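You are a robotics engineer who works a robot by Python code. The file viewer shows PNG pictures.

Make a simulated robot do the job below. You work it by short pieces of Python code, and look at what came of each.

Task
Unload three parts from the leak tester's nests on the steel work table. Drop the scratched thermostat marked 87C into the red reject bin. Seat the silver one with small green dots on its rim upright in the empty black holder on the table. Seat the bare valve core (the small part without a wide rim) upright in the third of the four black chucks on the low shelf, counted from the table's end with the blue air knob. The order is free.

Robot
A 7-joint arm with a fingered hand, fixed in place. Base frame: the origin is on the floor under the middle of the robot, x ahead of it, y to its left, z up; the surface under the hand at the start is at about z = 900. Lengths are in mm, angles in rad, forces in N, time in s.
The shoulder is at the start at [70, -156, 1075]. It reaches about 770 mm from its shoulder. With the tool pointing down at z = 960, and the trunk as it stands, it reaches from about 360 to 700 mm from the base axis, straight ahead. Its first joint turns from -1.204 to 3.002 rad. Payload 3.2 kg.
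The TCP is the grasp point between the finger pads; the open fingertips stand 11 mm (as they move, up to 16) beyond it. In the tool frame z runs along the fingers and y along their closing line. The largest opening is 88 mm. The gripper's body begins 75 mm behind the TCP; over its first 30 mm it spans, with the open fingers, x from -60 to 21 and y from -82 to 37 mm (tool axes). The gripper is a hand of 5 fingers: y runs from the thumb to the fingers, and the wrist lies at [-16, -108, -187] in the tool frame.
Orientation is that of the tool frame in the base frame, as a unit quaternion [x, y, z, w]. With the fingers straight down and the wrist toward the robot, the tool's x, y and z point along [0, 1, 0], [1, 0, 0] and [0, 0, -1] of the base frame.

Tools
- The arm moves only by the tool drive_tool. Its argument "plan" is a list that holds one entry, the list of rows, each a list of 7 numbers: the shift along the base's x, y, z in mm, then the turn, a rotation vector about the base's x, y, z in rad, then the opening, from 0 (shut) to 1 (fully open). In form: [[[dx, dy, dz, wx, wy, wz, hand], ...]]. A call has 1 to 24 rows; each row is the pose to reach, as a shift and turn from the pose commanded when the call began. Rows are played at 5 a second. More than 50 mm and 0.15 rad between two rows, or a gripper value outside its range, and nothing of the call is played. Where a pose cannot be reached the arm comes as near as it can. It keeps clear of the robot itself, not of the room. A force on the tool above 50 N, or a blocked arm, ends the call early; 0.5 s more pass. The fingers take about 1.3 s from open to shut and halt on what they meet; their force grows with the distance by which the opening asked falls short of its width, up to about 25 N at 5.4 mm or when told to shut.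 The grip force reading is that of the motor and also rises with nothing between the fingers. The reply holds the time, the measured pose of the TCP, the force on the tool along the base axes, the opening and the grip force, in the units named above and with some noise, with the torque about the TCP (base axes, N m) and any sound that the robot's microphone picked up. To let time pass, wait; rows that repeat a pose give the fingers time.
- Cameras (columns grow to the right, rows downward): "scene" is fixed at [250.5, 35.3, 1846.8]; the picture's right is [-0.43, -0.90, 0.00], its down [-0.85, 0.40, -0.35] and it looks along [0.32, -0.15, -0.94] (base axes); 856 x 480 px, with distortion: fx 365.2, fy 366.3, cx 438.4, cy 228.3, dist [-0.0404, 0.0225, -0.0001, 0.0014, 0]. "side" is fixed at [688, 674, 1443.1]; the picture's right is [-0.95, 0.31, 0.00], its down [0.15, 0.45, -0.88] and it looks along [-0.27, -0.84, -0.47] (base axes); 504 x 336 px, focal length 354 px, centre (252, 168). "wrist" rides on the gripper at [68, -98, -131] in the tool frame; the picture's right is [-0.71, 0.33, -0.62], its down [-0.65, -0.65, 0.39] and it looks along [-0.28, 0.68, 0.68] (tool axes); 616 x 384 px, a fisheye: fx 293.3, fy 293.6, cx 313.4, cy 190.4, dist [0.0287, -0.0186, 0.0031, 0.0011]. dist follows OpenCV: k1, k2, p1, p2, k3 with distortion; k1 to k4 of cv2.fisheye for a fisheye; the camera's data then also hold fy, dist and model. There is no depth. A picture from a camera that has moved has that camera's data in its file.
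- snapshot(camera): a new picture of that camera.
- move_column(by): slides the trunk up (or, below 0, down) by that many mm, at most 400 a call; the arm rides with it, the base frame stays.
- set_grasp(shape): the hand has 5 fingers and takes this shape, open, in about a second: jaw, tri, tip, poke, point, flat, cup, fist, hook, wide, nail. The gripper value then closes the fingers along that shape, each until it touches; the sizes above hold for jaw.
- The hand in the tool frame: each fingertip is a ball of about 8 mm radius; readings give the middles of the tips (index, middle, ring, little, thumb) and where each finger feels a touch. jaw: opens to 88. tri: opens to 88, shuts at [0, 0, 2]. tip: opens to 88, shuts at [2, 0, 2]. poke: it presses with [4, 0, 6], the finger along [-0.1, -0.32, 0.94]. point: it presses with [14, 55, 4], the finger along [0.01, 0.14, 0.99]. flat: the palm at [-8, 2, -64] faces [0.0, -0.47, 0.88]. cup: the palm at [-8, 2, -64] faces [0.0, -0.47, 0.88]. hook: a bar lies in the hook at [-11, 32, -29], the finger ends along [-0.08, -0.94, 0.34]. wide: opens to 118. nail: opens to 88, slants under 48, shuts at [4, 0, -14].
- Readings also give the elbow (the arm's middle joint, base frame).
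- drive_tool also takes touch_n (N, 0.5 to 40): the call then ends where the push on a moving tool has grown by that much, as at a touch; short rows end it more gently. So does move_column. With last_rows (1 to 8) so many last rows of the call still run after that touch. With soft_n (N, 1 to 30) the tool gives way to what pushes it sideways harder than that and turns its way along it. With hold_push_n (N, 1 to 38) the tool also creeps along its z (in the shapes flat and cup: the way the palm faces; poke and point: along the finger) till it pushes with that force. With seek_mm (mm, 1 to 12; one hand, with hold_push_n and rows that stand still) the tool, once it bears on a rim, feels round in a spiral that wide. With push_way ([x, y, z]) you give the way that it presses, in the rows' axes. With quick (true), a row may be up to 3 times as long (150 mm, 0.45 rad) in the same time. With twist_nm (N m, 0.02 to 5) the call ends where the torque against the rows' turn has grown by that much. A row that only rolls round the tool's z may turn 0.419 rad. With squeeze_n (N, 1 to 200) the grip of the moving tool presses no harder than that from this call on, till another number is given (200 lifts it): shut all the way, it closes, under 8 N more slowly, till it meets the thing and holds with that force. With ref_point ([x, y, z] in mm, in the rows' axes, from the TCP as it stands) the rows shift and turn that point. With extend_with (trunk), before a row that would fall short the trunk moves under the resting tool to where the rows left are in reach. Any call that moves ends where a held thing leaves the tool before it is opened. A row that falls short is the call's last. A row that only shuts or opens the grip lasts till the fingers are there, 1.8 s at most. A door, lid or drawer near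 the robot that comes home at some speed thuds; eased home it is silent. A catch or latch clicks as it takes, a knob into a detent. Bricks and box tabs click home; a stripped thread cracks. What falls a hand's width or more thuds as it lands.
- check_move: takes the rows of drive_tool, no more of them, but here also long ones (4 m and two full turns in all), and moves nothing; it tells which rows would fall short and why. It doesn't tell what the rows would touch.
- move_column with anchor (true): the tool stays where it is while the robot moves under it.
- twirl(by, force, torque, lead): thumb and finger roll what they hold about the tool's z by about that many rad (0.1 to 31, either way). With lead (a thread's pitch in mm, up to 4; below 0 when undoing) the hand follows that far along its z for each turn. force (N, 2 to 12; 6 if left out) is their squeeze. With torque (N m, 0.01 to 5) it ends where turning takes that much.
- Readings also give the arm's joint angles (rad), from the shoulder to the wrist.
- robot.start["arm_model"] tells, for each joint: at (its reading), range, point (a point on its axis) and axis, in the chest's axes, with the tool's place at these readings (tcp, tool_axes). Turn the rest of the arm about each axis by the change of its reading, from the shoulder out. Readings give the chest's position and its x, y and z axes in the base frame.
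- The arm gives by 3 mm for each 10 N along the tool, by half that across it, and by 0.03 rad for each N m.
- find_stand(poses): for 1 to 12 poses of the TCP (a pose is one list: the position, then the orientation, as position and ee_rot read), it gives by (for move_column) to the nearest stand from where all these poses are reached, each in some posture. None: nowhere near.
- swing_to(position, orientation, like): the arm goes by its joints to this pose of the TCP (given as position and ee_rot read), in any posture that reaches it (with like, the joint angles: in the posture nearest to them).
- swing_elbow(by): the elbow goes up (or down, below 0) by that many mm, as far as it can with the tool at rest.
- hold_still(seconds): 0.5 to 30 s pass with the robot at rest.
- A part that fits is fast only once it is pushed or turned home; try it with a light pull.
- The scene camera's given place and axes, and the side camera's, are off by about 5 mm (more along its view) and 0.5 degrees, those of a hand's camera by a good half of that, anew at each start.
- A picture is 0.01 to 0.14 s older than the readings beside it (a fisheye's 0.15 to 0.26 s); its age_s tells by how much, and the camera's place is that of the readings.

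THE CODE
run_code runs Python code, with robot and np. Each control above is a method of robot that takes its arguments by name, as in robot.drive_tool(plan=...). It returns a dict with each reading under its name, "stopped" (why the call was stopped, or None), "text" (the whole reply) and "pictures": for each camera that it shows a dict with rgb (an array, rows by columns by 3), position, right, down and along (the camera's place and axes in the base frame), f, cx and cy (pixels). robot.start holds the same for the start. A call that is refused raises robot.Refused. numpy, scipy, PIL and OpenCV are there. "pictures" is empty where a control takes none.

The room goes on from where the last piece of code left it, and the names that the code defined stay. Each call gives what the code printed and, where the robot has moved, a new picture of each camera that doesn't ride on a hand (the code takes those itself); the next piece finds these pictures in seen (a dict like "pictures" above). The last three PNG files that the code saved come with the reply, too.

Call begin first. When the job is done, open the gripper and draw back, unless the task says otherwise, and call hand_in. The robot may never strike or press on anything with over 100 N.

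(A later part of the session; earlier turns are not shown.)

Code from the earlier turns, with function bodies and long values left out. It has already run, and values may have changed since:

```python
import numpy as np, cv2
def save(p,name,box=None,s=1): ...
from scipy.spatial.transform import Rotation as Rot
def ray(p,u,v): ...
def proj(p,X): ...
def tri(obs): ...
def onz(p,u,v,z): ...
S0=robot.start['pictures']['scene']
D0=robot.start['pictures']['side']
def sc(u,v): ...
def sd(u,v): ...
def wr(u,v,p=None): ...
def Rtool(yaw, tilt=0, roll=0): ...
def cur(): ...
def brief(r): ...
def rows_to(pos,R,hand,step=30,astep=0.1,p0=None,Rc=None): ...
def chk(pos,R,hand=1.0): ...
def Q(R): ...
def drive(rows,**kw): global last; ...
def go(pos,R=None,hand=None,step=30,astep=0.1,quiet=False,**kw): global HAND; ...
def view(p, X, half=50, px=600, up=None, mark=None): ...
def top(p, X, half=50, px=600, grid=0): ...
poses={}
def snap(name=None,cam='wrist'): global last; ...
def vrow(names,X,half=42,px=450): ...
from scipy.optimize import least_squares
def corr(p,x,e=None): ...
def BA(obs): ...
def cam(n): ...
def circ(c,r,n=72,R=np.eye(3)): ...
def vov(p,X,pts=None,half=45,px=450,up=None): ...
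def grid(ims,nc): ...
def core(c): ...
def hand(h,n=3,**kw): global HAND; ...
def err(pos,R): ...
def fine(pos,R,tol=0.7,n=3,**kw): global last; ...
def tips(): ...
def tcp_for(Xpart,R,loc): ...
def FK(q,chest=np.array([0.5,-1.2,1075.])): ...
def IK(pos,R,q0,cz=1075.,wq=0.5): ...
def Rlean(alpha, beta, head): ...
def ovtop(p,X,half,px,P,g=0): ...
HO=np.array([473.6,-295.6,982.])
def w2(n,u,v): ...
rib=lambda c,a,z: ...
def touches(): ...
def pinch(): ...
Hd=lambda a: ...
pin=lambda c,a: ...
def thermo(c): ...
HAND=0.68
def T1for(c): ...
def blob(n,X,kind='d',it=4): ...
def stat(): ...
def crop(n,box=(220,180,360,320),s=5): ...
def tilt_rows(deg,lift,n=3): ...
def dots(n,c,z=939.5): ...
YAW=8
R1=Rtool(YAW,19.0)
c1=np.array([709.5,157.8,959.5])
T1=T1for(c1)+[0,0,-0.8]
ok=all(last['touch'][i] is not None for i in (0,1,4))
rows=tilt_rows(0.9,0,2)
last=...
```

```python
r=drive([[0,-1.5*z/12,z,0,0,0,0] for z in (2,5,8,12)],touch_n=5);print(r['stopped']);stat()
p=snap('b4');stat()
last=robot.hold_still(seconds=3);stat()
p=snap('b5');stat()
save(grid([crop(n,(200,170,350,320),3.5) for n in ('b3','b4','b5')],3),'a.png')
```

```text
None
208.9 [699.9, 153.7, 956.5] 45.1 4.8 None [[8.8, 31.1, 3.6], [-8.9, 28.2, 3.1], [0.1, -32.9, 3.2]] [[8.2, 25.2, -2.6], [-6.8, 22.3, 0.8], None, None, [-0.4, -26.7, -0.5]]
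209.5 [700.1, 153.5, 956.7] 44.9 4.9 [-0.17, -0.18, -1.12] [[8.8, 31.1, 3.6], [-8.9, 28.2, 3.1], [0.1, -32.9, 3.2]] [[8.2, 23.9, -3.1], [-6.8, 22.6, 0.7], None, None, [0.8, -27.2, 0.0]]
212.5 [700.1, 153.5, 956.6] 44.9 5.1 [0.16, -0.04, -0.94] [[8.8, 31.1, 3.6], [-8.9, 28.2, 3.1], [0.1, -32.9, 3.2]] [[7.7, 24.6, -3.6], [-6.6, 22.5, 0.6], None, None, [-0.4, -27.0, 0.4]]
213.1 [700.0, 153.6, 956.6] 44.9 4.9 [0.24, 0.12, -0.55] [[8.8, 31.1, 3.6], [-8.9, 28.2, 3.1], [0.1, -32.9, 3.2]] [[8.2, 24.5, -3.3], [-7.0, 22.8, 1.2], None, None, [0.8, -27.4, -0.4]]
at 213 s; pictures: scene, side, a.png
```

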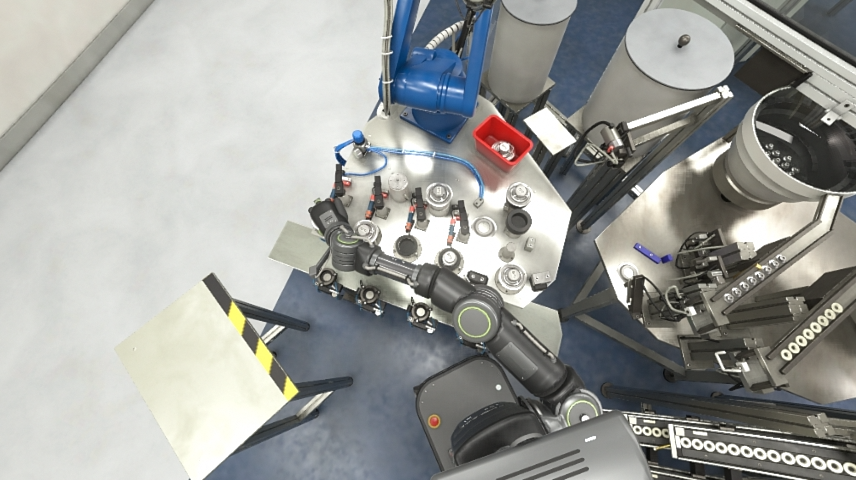

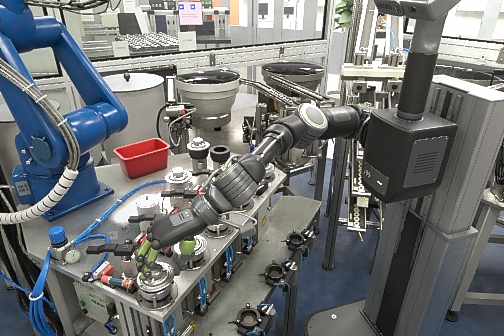

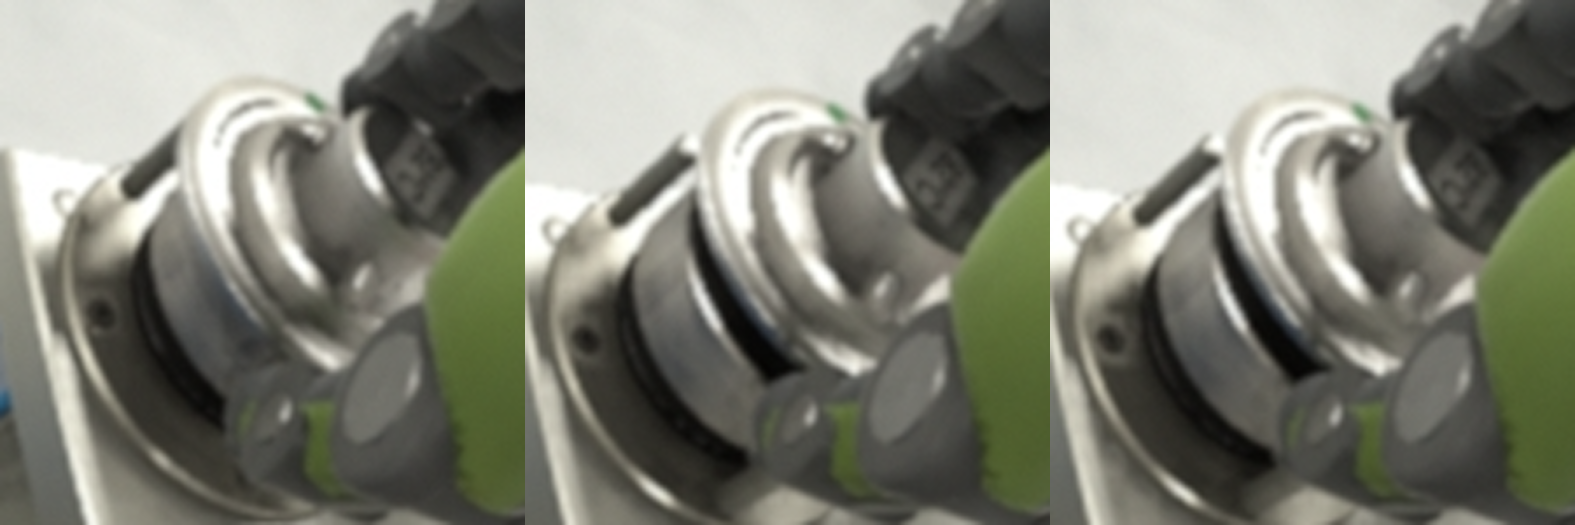

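```python
r=drive([[0,0,z,0,0,0,0] for z in (3,7,12,17,22,27)],touch_n=5);print(r['stopped']);stat()
if not r['stopped']:
    r=drive([[-0.35*max(z-10,0),-0.35*max(z-10,0),z,0,0,0,0] for z in (5,13,24,37,50,62,71,76)]);print(r['stopped']);stat()
p=snap('b6');stat()
save(grid([crop(n,(200,170,350,320),3.5) for n in ('b4','b5','b6')],3),'a.png')
R1=cur()[1]
chk([464,-297,1060],R1,0.0)
```

```text
None
214.7 [701.8, 153.8, 983.3] 44.9 5.0 None [[8.8, 31.1, 3.6], [-8.9, 28.2, 3.1], [-0.1, -32.6, 2.5]] [[8.5, 24.8, -2.8], [-7.4, 23.7, 0.5], None, None, [-0.4, -27.1, 0.0]]
None
216.8 [676.4, 129.2, 1060.7] 44.9 5.2 None [[8.8, 31.1, 3.6], [-8.9, 28.2, 3.1], [-0.1, -32.6, 2.5]] [[7.8, 24.6, -2.9], [-7.4, 23.0, 1.2], None, None, [-0.6, -26.9, -0.5]]
217.4 [675.9, 129.0, 1060.2] 44.9 5.1 [-0.22, -0.31, -1.04] [[8.8, 31.1, 3.6], [-8.9, 28.2, 3.1], [-0.1, -32.6, 2.5]] [[7.8, 24.8, -3.2], [-7.5, 23.5, 0.8], None, None, [-1.3, -26.4, -0.4]]
every row is in reach
fingertips at the last pose, as now bent (base frame): [[494.0, -282.0, 1068.0], [493.0, -300.0, 1066.0], [446.0, -326.0, 1109.0], [445.0, -340.0, 1113.0], [435.0, -299.0, 1046.0]]
at 217 s; pictures: scene, side, a.png
```

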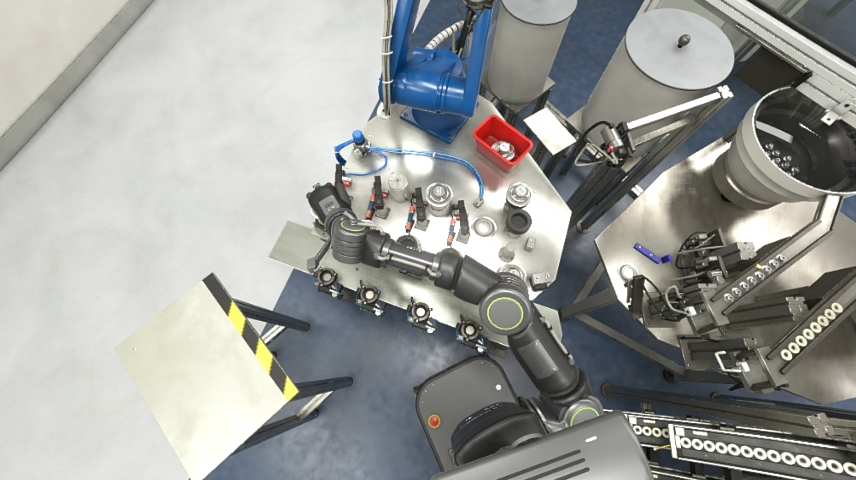

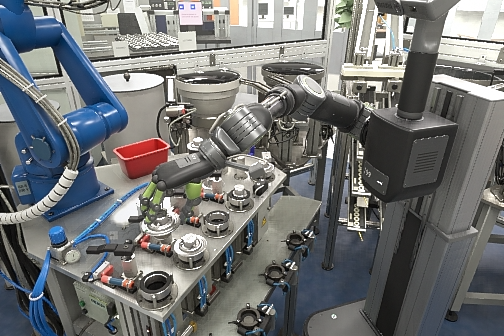

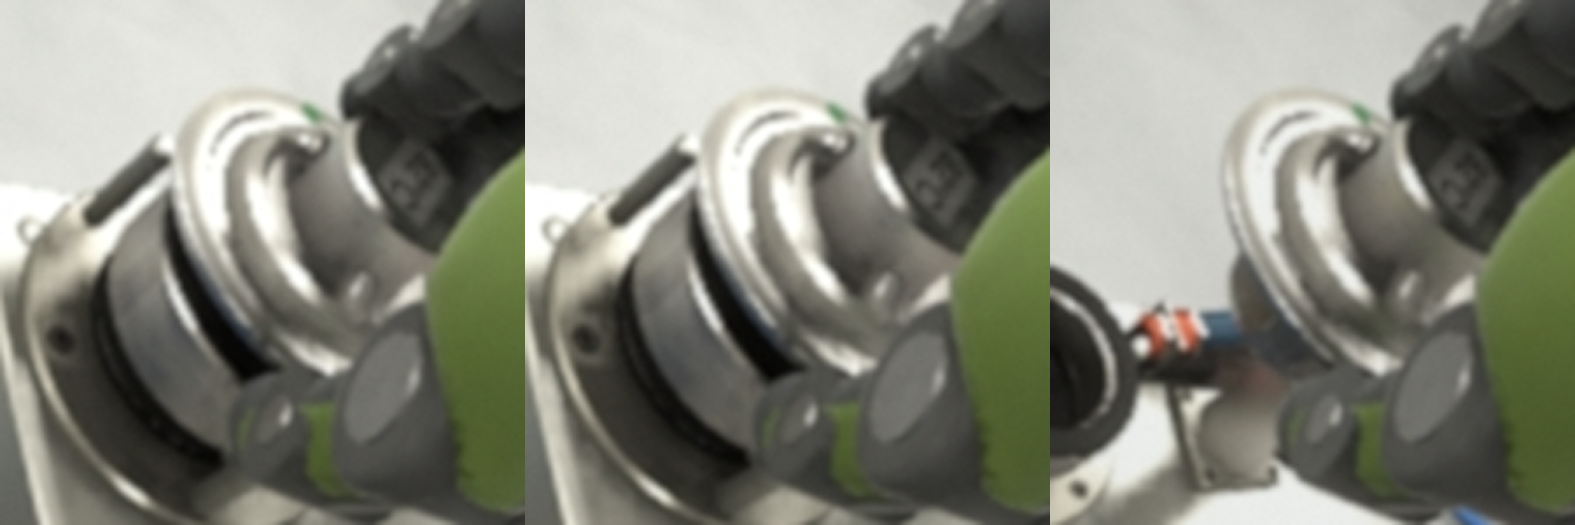

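```python
p0,Rc=cur();tgt=np.array([464.,-297.,1060.]);n=22
rows=[]
for i in range(1,n+1):
    s=0.5-0.5*np.cos(np.pi*i/n);s=0.75*s+0.25*i/n
    d=(tgt-p0)*s+np.array([25,-10,10])*np.sin(np.pi*s)
    rows.append([*d,0,0,0,0.0])
r=drive(rows);brief(r)
p=snap('b7');stat()
save(p,'a.png',None,2)
X=cur()[0]
def part(c,Rp=np.eye(3)):
    c=np.array(c,float);z=Rp[:,2]
    return [circ(c-0.5*z,14.3,36,Rp),circ(c-20.5*z,34.7,48,Rp),circ(c-49*z,17,36,Rp)]
cg=X+9.5*Hd(YAW)+[0,0,15]
save(vov(cam('b7'),X+[8,0,-35],part(cg)+[circ(HO,20.5),circ(HO,31.5)],75,1000),'b.png')
```

```text
stopped: None {'t': 222.8, 'position': [465.1, -294.4, 1059.2], 'ft_force': [0.4, 0.4, -0.1], 'moment': [-0.02, -0.01, -0.01], 'gripper_width': 45.0, 'grip_force': 4.9, 'joint angles': [2.646, 1.836, 1.061, 2.138, -1.719, -1.196, 0.236], 'elbow': [61.8, -404.9, 1032.3], 'chest position': [0.0, -1.6, 1073.4]}
223.4 [465.0, -294.4, 1059.2] 45.0 5.1 [-0.02, -0.01, -1.02] [[8.8, 31.1, 3.6], [-8.9, 28.2, 3.1], [0.5, -33.5, 2.9]] [[8.1, 25.2, -2.8], [-7.1, 22.8, 0.5], None, None, [-0.1, -27.0, -1.1]]
at 223 s; pictures: scene, side, a.png, b.png
```

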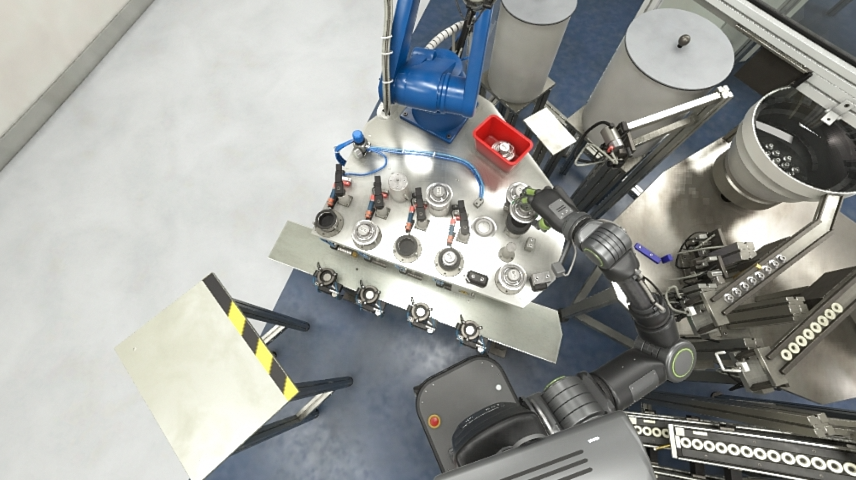

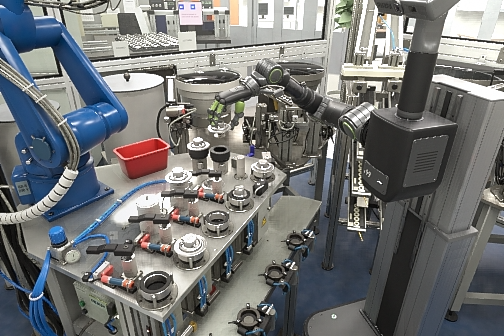

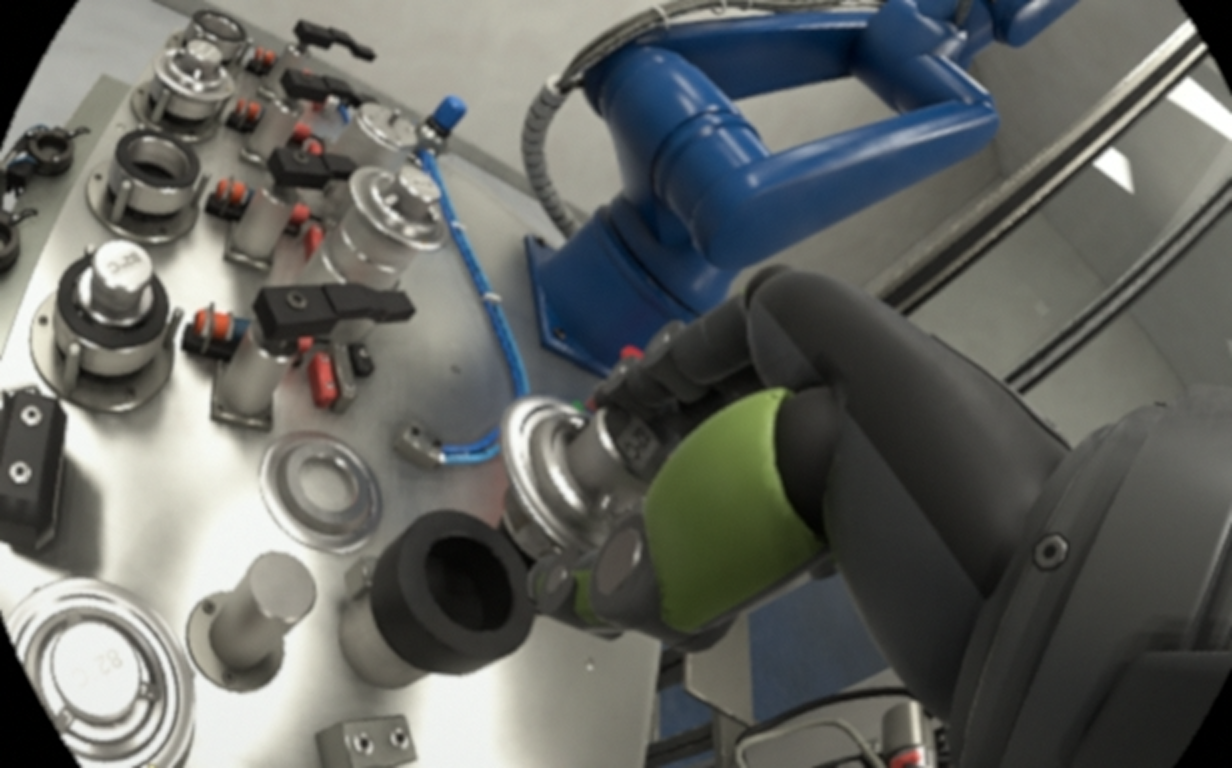

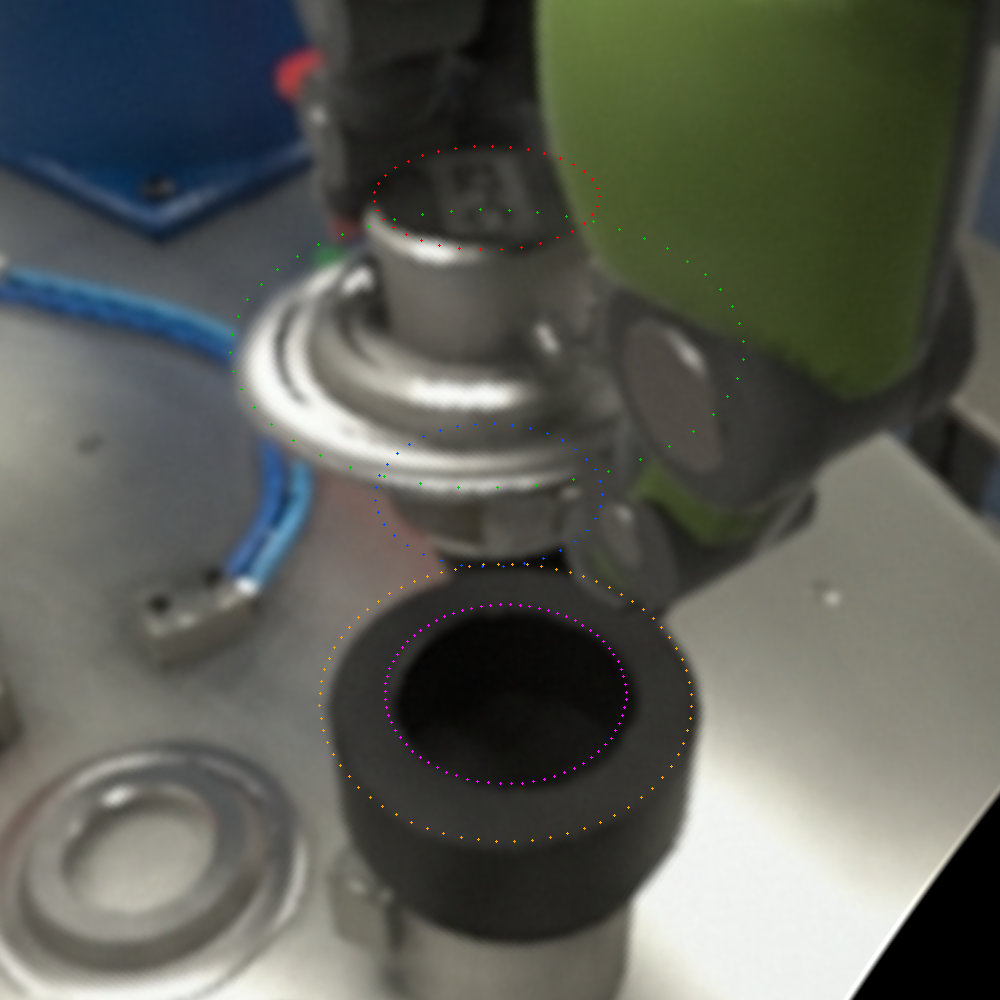

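```python
def vpix(p,X,half,px,up=None):
    o=np.array(p['position'],float);X=np.array(X,float);a=X-o;D=np.linalg.norm(a);a/=D
    if up is None: up=np.array([1.,0,0.3]) if abs(a[2])>0.85 else np.array([0,0,1.])
    r=np.cross(a,up);r/=np.linalg.norm(r);d=np.cross(a,r)
    def f(P):
        v=np.atleast_2d(P)-o;s=D/(v@a)
        return np.stack([px/2+(v@r)*s/half*px/2,px/2+(v@d)*s/half*px/2],1)
    return f
def dcurve(uv,pts):
    out=[]
    for q in pts:
        d=np.linalg.norm(uv-q,axis=1);i=d.argmin();t=uv[(i+1)%len(uv)]-uv[i-1];t/=np.linalg.norm(t)
        out.append((q-uv[i])@np.array([-t[1],t[0]]))
    return np.array(out)
f=vpix(cam('b7'),X+[8,0,-35],75,1000)
rimp=np.array([(237,375),(250,325),(285,283),(330,260),(270,428),(330,463),(420,488),(500,490),(580,478)],float)
hubp=np.array([(367,208),(430,250),(500,252),(560,240),(470,152),(410,165)],float)
def res(z):
    Rp=Rot.from_rotvec([z[3],z[4],0]).as_matrix();zz=Rp[:,2];c=z[:3]
    return np.r_[dcurve(f(circ(c-21*zz,34.7,360,Rp)),rimp),dcurve(f(circ(c-0.5*zz,14.4,360,Rp)),hubp),((c-cg)@Hd(YAW))*1.5]
s=least_squares(res,np.r_[cg,0,0],x_scale=[1,1,1,.02,.02]);print(s.x[:3]-X,np.degrees(s.x[3:]),s.fun.round(1))
cp=s.x[:3];Rp=Rot.from_rotvec([*s.x[3:],0]).as_matrix()
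hb=np.array([(397,698),(515,610),(636,698),(515,788)],float);ho=np.array([(330,705),(700,705),(430,583),(600,583)],float)
s2=least_squares(lambda z:np.r_[dcurve(f(circ([*z,982],20.5,360)),hb),dcurve(f(circ([*z,982],31.5,360)),ho)],HO[:2]);print(s2.x,s2.fun.round(1))
H2=np.array([*s2.x,982])
save(vov(cam('b7'),X+[8,0,-35],part(cp,Rp)+[circ(H2,20.5),circ(H2,31.5)],75,1000),'b.png')
for q in [(700,300),(690,330),(720,355),(640,290),(660,420),(720,440)]:
    print(q,[onz(S0,*q,z).round().tolist() for z in (850,950,1050)])
save(np.hstack([cv2.resize(S0['rgb'][200:480,580:856],(690,700),interpolation=cv2.INTER_CUBIC),cv2.resize(D0['rgb'][40:280,230:460],(670,700),interpolation=cv2.INTER_CUBIC)]),'a.png')
```

```text
[11.11512609  1.42407408 13.52634291] [-1.94184532  1.53202921] [ 0.9 -1.4  1.  -2.7 -1.6 -2.8  0.1 -0.1 -0.5  3.7  0.8  0.4  3.9  1.3
  2.3  2.6]
[ 472.13734636 -296.91884064] [-2.3 -1.7 -0.8 -0.9 -0.7 -2.4 -0.4  0.1]
(700, 300) [[93.0, -685.0, 850.0], [108.0, -612.0, 950.0], [124.0, -540.0, 1050.0]]
(690, 330) [[41.0, -608.0, 850.0], [62.0, -544.0, 950.0], [83.0, -479.0, 1050.0]]
(720, 355) [[-44.0, -639.0, 850.0], [-14.0, -572.0, 950.0], [15.0, -504.0, 1050.0]]
(640, 290) [[187.0, -551.0, 850.0], [193.0, -492.0, 950.0], [200.0, -433.0, 1050.0]]
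(660, 420) [[-100.0, -404.0, 850.0], [-65.0, -360.0, 950.0], [-30.0, -316.0, 1050.0]]
(720, 440) [[-197.0, -508.0, 850.0], [-152.0, -454.0, 950.0], [-107.0, -399.0, 1050.0]]
at 223 s; pictures: b.png, a.png
```

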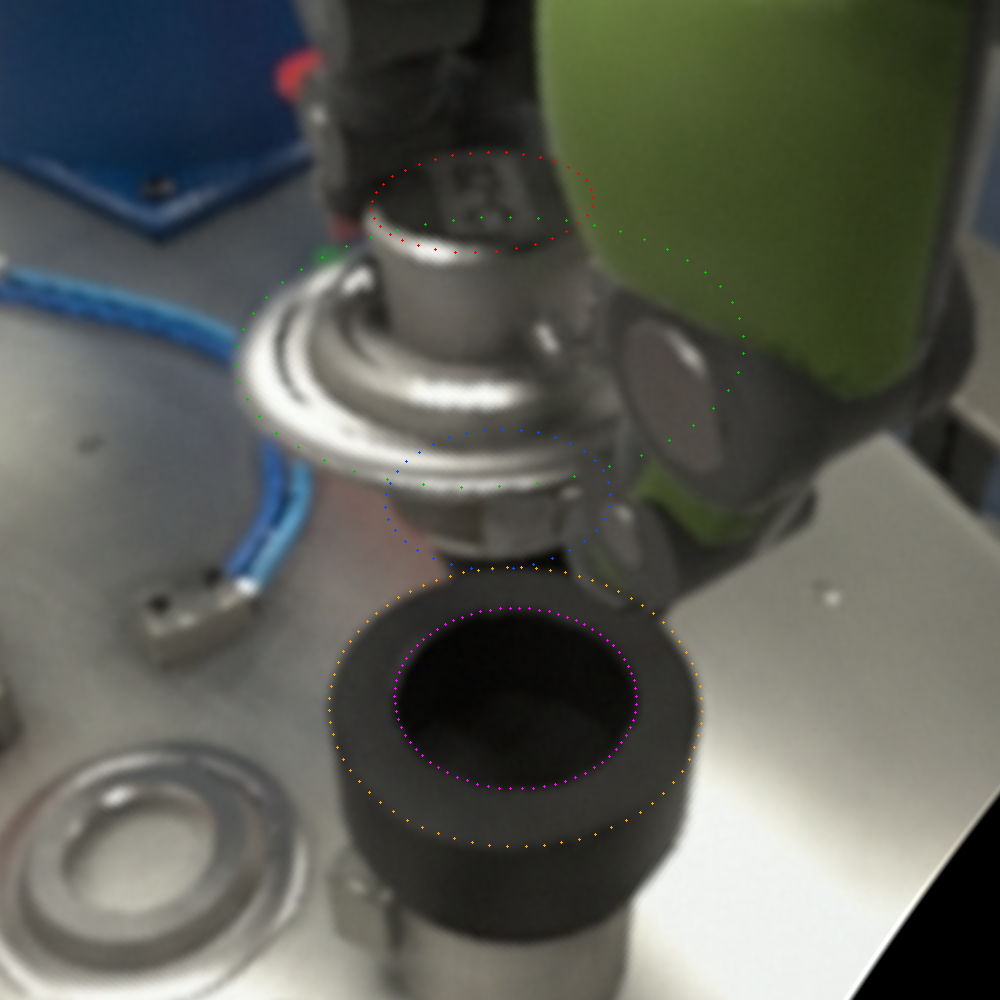

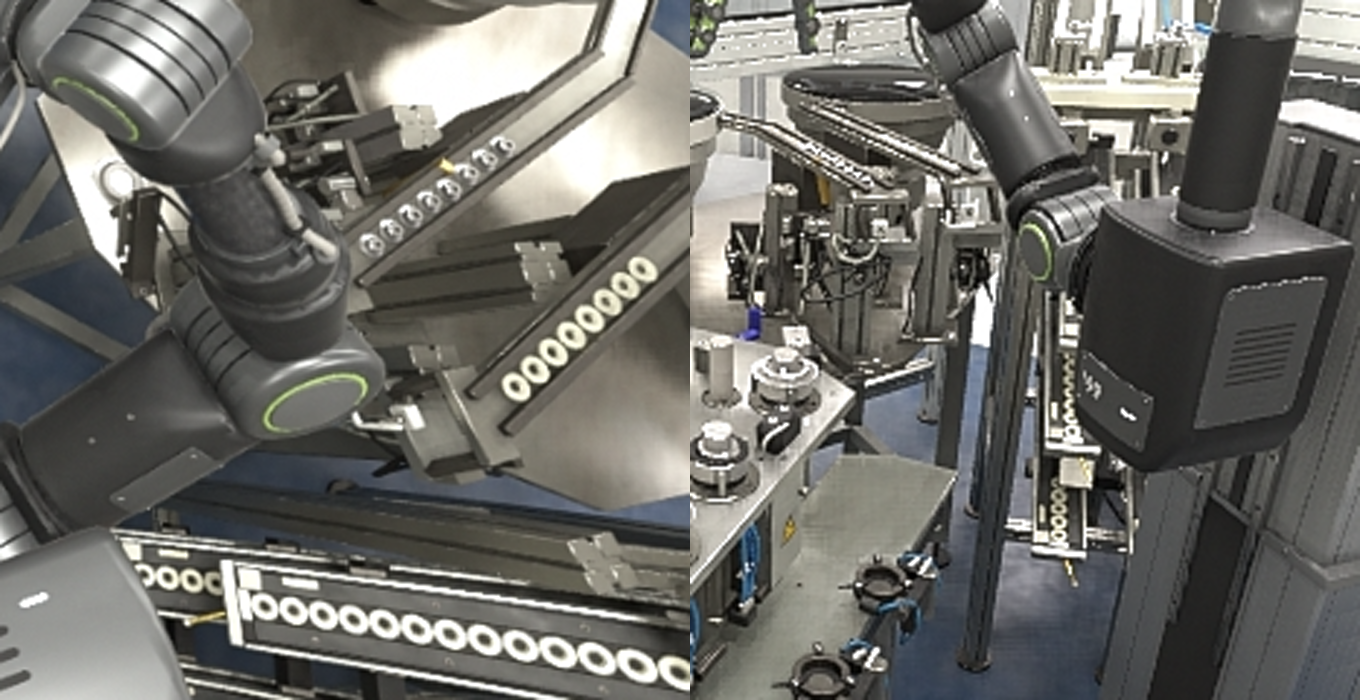

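```python
def move_about(d,wv,ref,n,hand_):
    # shift d and turn wv about the point ref (vector from the TCP)
    rows=[]
    for i in range(1,n+1):
        w_=np.array(wv)*i/n;rows.append([*(np.array(d)*i/n+ref-Rot.from_rotvec(w_).apply(ref)),*w_,hand_])
    return rows
p0,Rc=cur();rimc=cp-21*Rp[:,2]
part_in_tool=(Rc.T@(cp-p0),Rc.T@Rp)
d=np.array([H2[0]-0.9-rimc[0],H2[1]+0.45-rimc[1],-33]);print(d)
r=drive(move_about(d,-np.array([*s.x[3:],0]),rimc-p0,6,0.0),touch_n=3);brief(r)
p=snap('b8');stat()
p0,Rc=cur();cp=p0+Rc@part_in_tool[0];Rp=Rc@part_in_tool[1];print(cp,Rp[:,2])
def part(c,Rp=np.eye(3)):
    c=np.array(c,float);z=Rp[:,2]
    return [circ(c-0.5*z,14.3,36,Rp),circ(c-21*z,34.7,48,Rp),circ(c-47*z,16,36,Rp)]
XV=np.array([472,-297,1005.])
save(vov(cam('b8'),XV,part(cp,Rp)+[circ(H2,20.5),circ(H2,31.5)],60,1000),'b.png')
```

```text
[ -4.31643609  -2.78141228 -33.        ]
stopped: None {'t': 225.5, 'position': [459.9, -297.7, 1027.0], 'ft_force': [-0.2, 0.3, -1.0], 'moment': [-0.01, 0.0, 0.01], 'gripper_width': 45.0, 'grip_force': 4.8, 'joint angles': [2.595, 1.984, 1.037, 2.211, -1.773, -1.117, 0.197], 'elbow': [41.2, -391.7, 998.7], 'chest position': [-0.2, -1.7, 1073.4]}
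226.1 [460.0, -297.8, 1027.2] 45.0 5.2 [0.04, -0.08, -0.99] [[8.8, 31.1, 3.6], [-8.9, 28.2, 3.1], [0.5, -33.5, 2.9]] [[7.5, 25.2, -2.4], [-6.9, 23.5, 1.1], None, None, [-0.6, -27.3, -0.6]]
[ 470.69923084 -296.92737844 1041.1032715 ] [-0.00373389 -0.00455625  0.99998265]
at 226 s; pictures: scene, side, b.png
```

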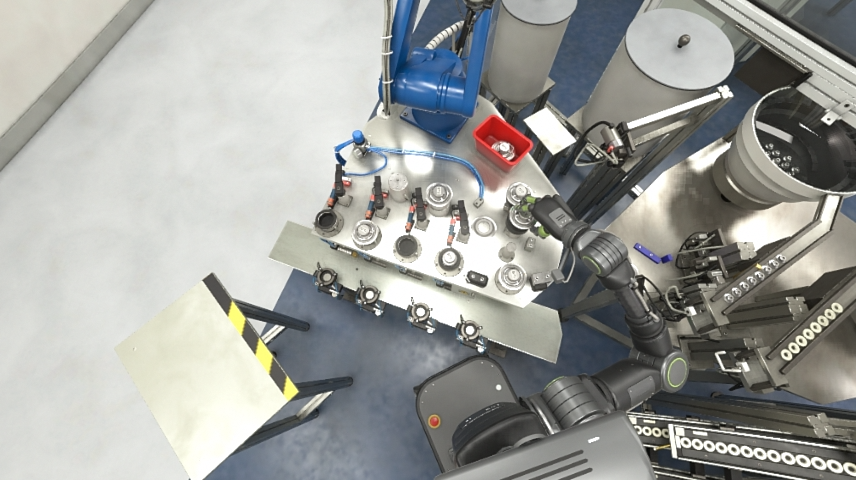

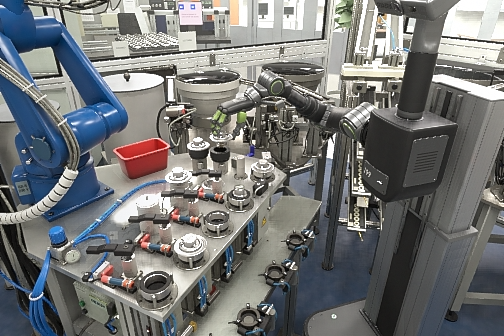

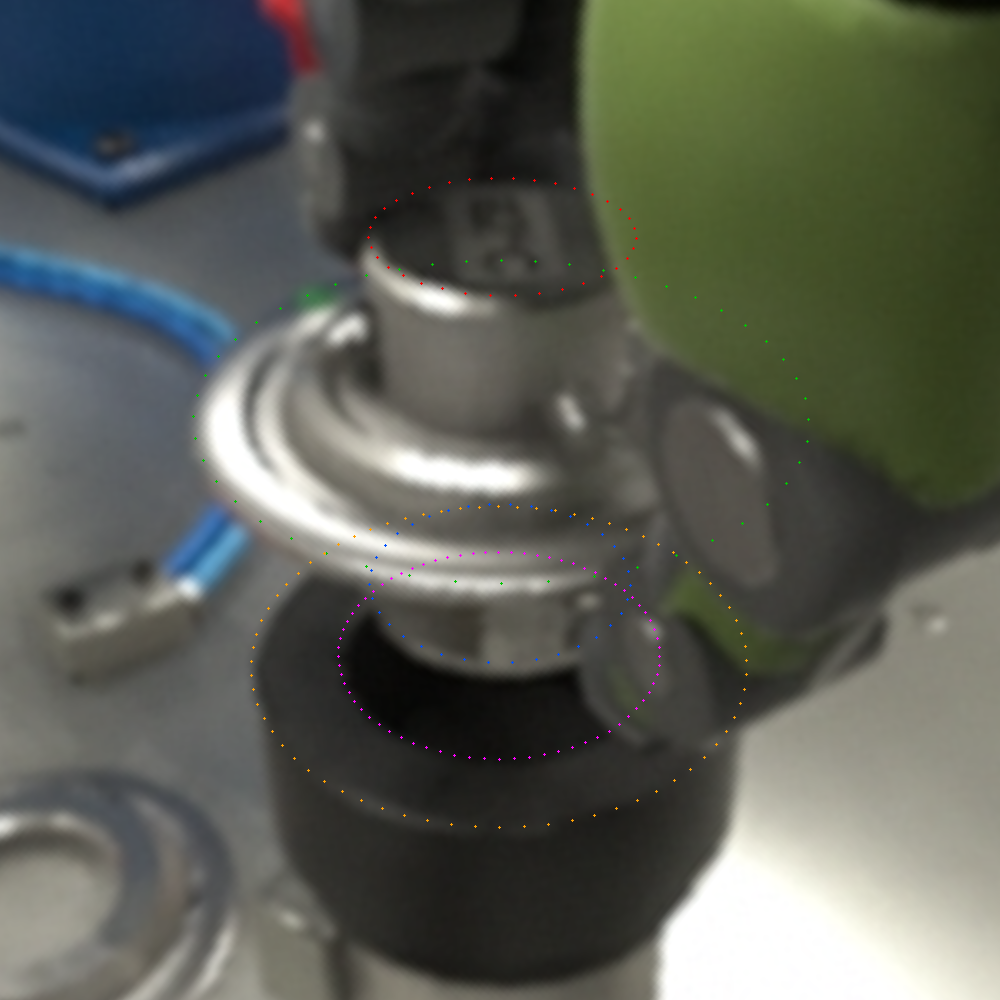

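```python
r=drive([[0.5*min(z,9)/9,0.3*min(z,9)/9,-z,0,0,0,0] for z in (3,6,9,12,15,18,21)],touch_n=2.0);brief(r)
if not r['stopped']:
    r=drive([[-1.0*min(z,4)/4,0.6*min(z,4)/4,-z,0,0,0,0] for z in (1.5,3,4.5,6,7.5,9,10.5,12)],touch_n=1.8);brief(r)
p=snap('b9');stat()
p0,Rc=cur();cp=p0+Rc@part_in_tool[0];Rp=Rc@part_in_tool[1];print(cp,Rp[:,2])
save(vov(cam('b9'),XV,part(cp,Rp)+[circ(H2,20.5),circ(H2,31.5)],60,1000),'b.png')
```

```text
stopped: stopped in row 7: the force on the tool changed by as much as was asked; the commanded pose now lies on the row's line, as far along as the tool got {'t': 228.1, 'position': [458.8, -298.2, 1009.9], 'ft_force': [1.3, 0.3, 0.3], 'moment': [0.0, -0.01, 0.01], 'gripper_width': 41.2, 'grip_force': 4.9, 'joint angles': [2.566, 2.021, 1.014, 2.227, -1.803, -1.08, 0.183], 'elbow': [34.8, -393.9, 992.8], 'chest position': [-0.2, -1.6, 1073.3]}
228.7 [459.0, -298.2, 1010.0] 41.2 4.8 [0.13, 0.15, 0.16] [[8.7, 29.9, 3.1], [-8.5, 25.7, 3.0], [-0.4, -28.3, 2.2]] [[8.2, 24.6, -4.0], [-7.0, 21.6, -1.8], None, None, [-1.0, -28.1, -14.4]]
[ 469.68098661 -297.34545991 1023.9184142 ] [-0.00503015 -0.00603062  0.99996916]
at 229 s; pictures: scene, side, b.png
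```

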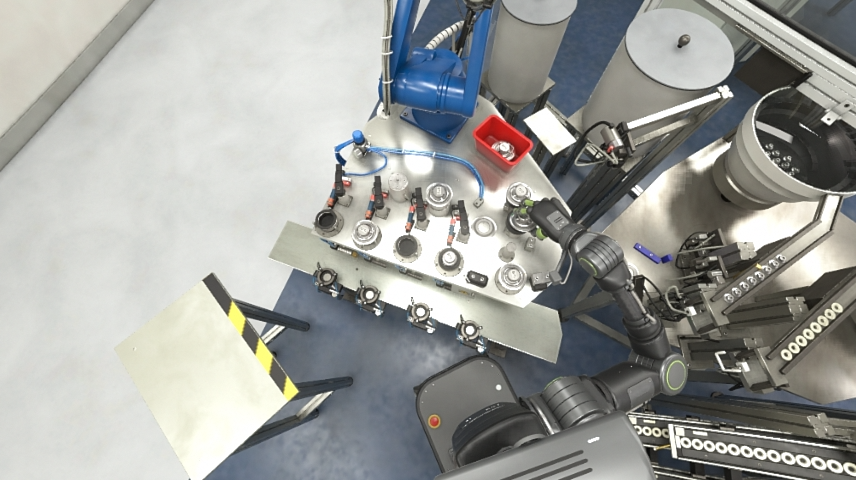

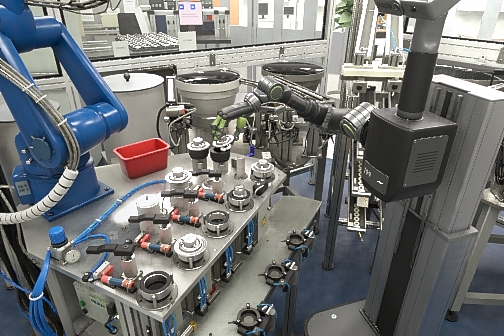

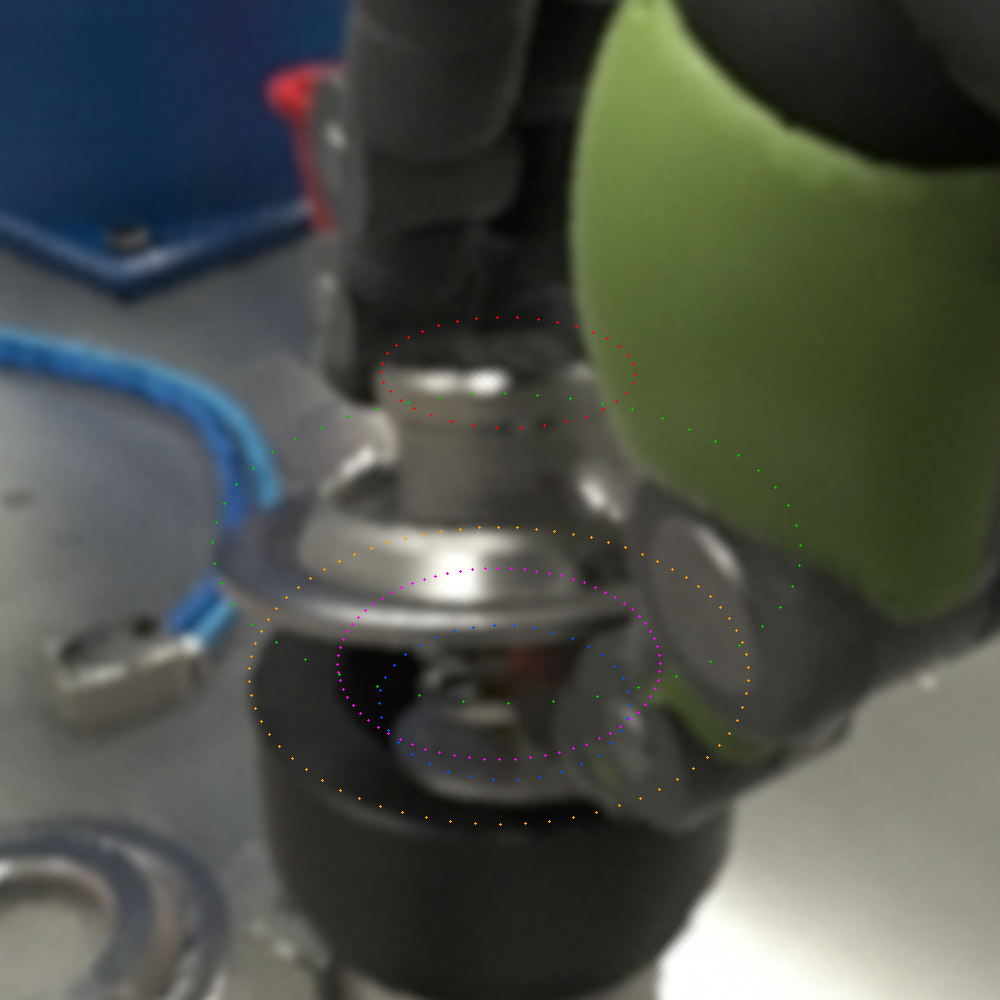

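```python
f9=vpix(cam('b9'),XV,60,1000);f8=vpix(cam('b8'),XV,60,1000)
D9=dict(rim=[(218,565),(250,606),(330,633),(430,643),(520,640),(600,628),(255,514)],hub=[(378,372),(440,372),(490,374),(560,368)],foot=[(393,745),(500,802),(430,785),(570,795)])
D8=dict(rim=[(195,430),(215,365),(260,320),(240,510),(320,565),(420,590),(500,594),(590,582)],hub=[(362,245),(430,292),(500,300),(570,292),(490,182)],foot=[(378,622),(420,660),(500,678),(575,665)])
def rr(f,D,z,rf,L):
    Rp=Rot.from_rotvec([z[3],z[4],0]).as_matrix();zz=Rp[:,2];c=z[:3]
    return np.r_[dcurve(f(circ(c-21.5*zz,34.7,360,Rp)),np.array(D['rim'],float)),dcurve(f(circ(c-0.5*zz,14.4,360,Rp)),np.array(D['hub'],float)),dcurve(f(circ(c-L*zz,rf,360,Rp)),np.array(D['foot'],float))]
def contact_res(z,n,tc,kind):
    p,R=poses[n];Rp=Rot.from_rotvec([z[3],z[4],0]).as_matrix();q=Rp.T@(p+R@np.array(tc)-z[:3])
    return [np.hypot(q[0],q[1])-(14.2 if kind=='h' else 34.5)]
T9=[[8.2,24.6,-4.0],[-7.0,21.6,-1.8],[-1.0,-28.1,-14.4]];T8=[[7.9,25,-2.7],[-7.0,23.2,0.8],[-0.4,-27.1,-0.5]]
def res(z):
    out=[rr(f8,D8,z[:5],*z[10:]),rr(f9,D9,z[5:10],*z[10:])]
    for zz,n,T in ((z[:5],'b8',T8),(z[5:10],'b9',T9)):
        for t,k in zip(T,'hhr'): out.append(3*np.array(contact_res(zz,n,t,k)))
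    return np.concatenate(out)
s=least_squares(res,np.r_[470.7,-297,1041,0,0,472,-297,1026,0,0.26,15,47],x_scale=[1,1,1,.02,.02]*2+[1,1])
print(s.fun.round(1));z=s.x
for zz in (z[:5],z[5:10]):
    Rp=Rot.from_rotvec([zz[3],zz[4],0]).as_matrix();print(zz[:3].round(1),np.degrees(zz[3:]).round(1),'foot',(zz[:3]-z[11]*Rp[:,2]).round(1))
print(z[10:])
RF,LF=z[10:]
def part(c,Rp=np.eye(3)):
    c=np.array(c,float);z=Rp[:,2]
    return [circ(c-0.5*z,14.4,36,Rp),circ(c-21.5*z,34.7,48,Rp),circ(c-LF*z,RF,36,Rp)]
cp=z[5:8].copy();Rp=Rot.from_rotvec([z[8],z[9],0]).as_matrix()
save(np.hstack([vov(cam('b8'),XV,part(z[:3],Rot.from_rotvec([z[3],z[4],0]).as_matrix())+[circ(H2,20.5),circ(H2,31.5)],60,750),vov(cam('b9'),XV,part(cp,Rp)+[circ(H2,20.5),circ(H2,31.5)],60,750)]),'b.png')
```

```text
[-1.4  1.8  4.4 -5.   2.   1.6  0.1 -4.4  3.1  0.4  0.   1.2 -4.5 -3.9
  0.8  2.2  1.6 -2.7 -2.8 -0.5  0.7  0.5 -1.8  1.6  6.7 -3.   0.2  2.7
  1.4  1.1 -1.2 -1.7  0.9 -0.5  2.8  0.9 -0.6  5.1]
[ 469.7 -296.4 1041.5] [-0.7 -0.9] foot [ 470.4 -297.   993.9]
[ 468.3 -296.4 1027.6] [-1.6 14. ] foot [ 456.9 -297.6  981.4]
[17.2962902  47.60721584]
at 229 s; pictures: b.png
```

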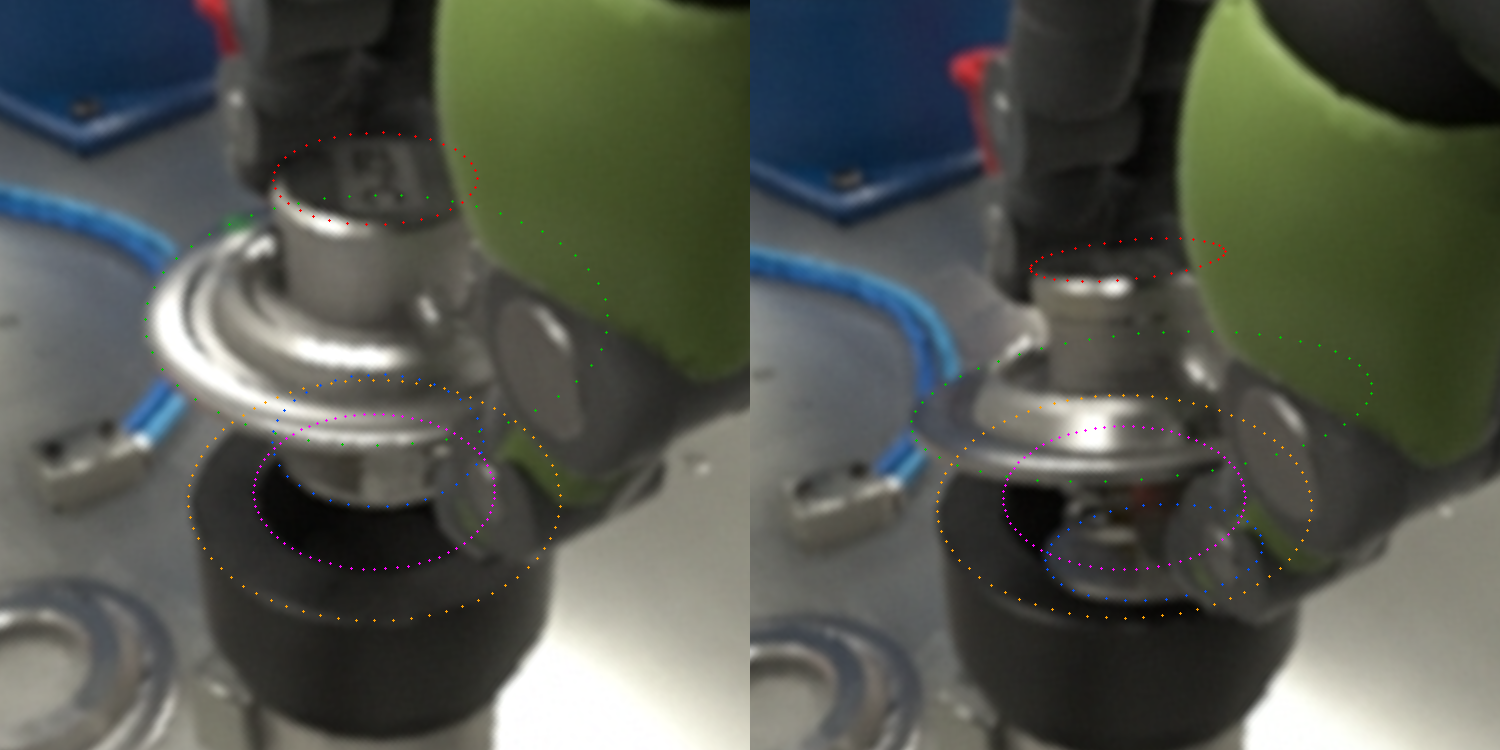

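```python
print('conveyor',tri([(S0,672,430),(D0,362,193)]),tri([(S0,728,297),(D0,292,104)]))
p0,Rc=poses['b9'];part_in_tool=(Rc.T@(cp-p0),Rc.T@Rp)
def partpose():
    p0,Rc=cur();return p0+Rc@part_in_tool[0],Rc@part_in_tool[1]
r=drive([[0.3*z,0,z,0,0,0,0] for z in (1.5,3.5,6,8.5)]);stat()
cp,Rp=partpose();foot=cp-LF*Rp[:,2];print(foot)
wv=np.cross(Rp[:,2],[0,0,1]);wv=wv/np.linalg.norm(wv)*np.arccos(Rp[2,2])
d=np.array([H2[0],H2[1],991])-foot
rows=move_about(d,wv,foot-cur()[0],8,0.0)
print(robot.check_move(plan=[[list(map(float,x)) for x in rows]])['text'])
r=drive(rows,touch_n=2.5);brief(r)
p=snap('c1');stat()
cp,Rp=partpose();print(cp,Rp[:,2])
save(vov(cam('c1'),XV,part(cp,Rp)+[circ(H2,20.5),circ(H2,31.5)],60,1000),'b.png')
```

```text
conveyor (array([-268.3, -560.3,  516.2]), [13.0, 13.0]) (array([  82.3, -657.1,  973.4]), [7.7, 7.7])
229.8 [463.4, -299.0, 1016.2] 41.2 4.7 None [[8.7, 29.9, 3.1], [-8.5, 25.7, 3.0], [-0.6, -27.9, 2.0]] [[8.2, 24.2, -4.7], [-7.1, 22.4, -1.1], None, None, [0.0, -28.1, -15.5]]
[ 461.22589271 -298.48912351  987.63642986]
every row is in reach
fingertips at the last pose, as now bent (base frame): [[491.0, -285.0, 1036.0], [490.0, -303.0, 1033.0], [437.0, -331.0, 1061.0], [434.0, -345.0, 1064.0], [446.0, -301.0, 1003.0]]
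stopped: None {'t': 232.0, 'position': [465.2, -297.2, 1021.0], 'ft_force': [0.7, 0.5, -0.6], 'moment': [-0.01, -0.01, 0.0], 'gripper_width': 41.2, 'grip_force': 5.3, 'joint angles': [2.548, 2.197, 0.984, 2.307, -1.876, -0.841, 0.094], 'elbow': [12.4, -370.1, 961.0], 'chest position': [-0.3, -1.7, 1073.4]}
232.6 [465.3, -297.0, 1021.0] 41.2 4.8 [-0.22, 0.41, -1.3] [[8.7, 29.9, 3.1], [-8.5, 25.7, 3.0], [-0.6, -27.9, 2.0]] [[8.0, 24.2, -3.0], [-6.2, 22.4, -1.5], None, None, [0.4, -28.2, -15.0]]
[ 470.16204782 -295.52282621 1040.37144904] [0.00300788 0.00615448 0.99997654]
at 233 s; pictures: scene, side, b.png
```

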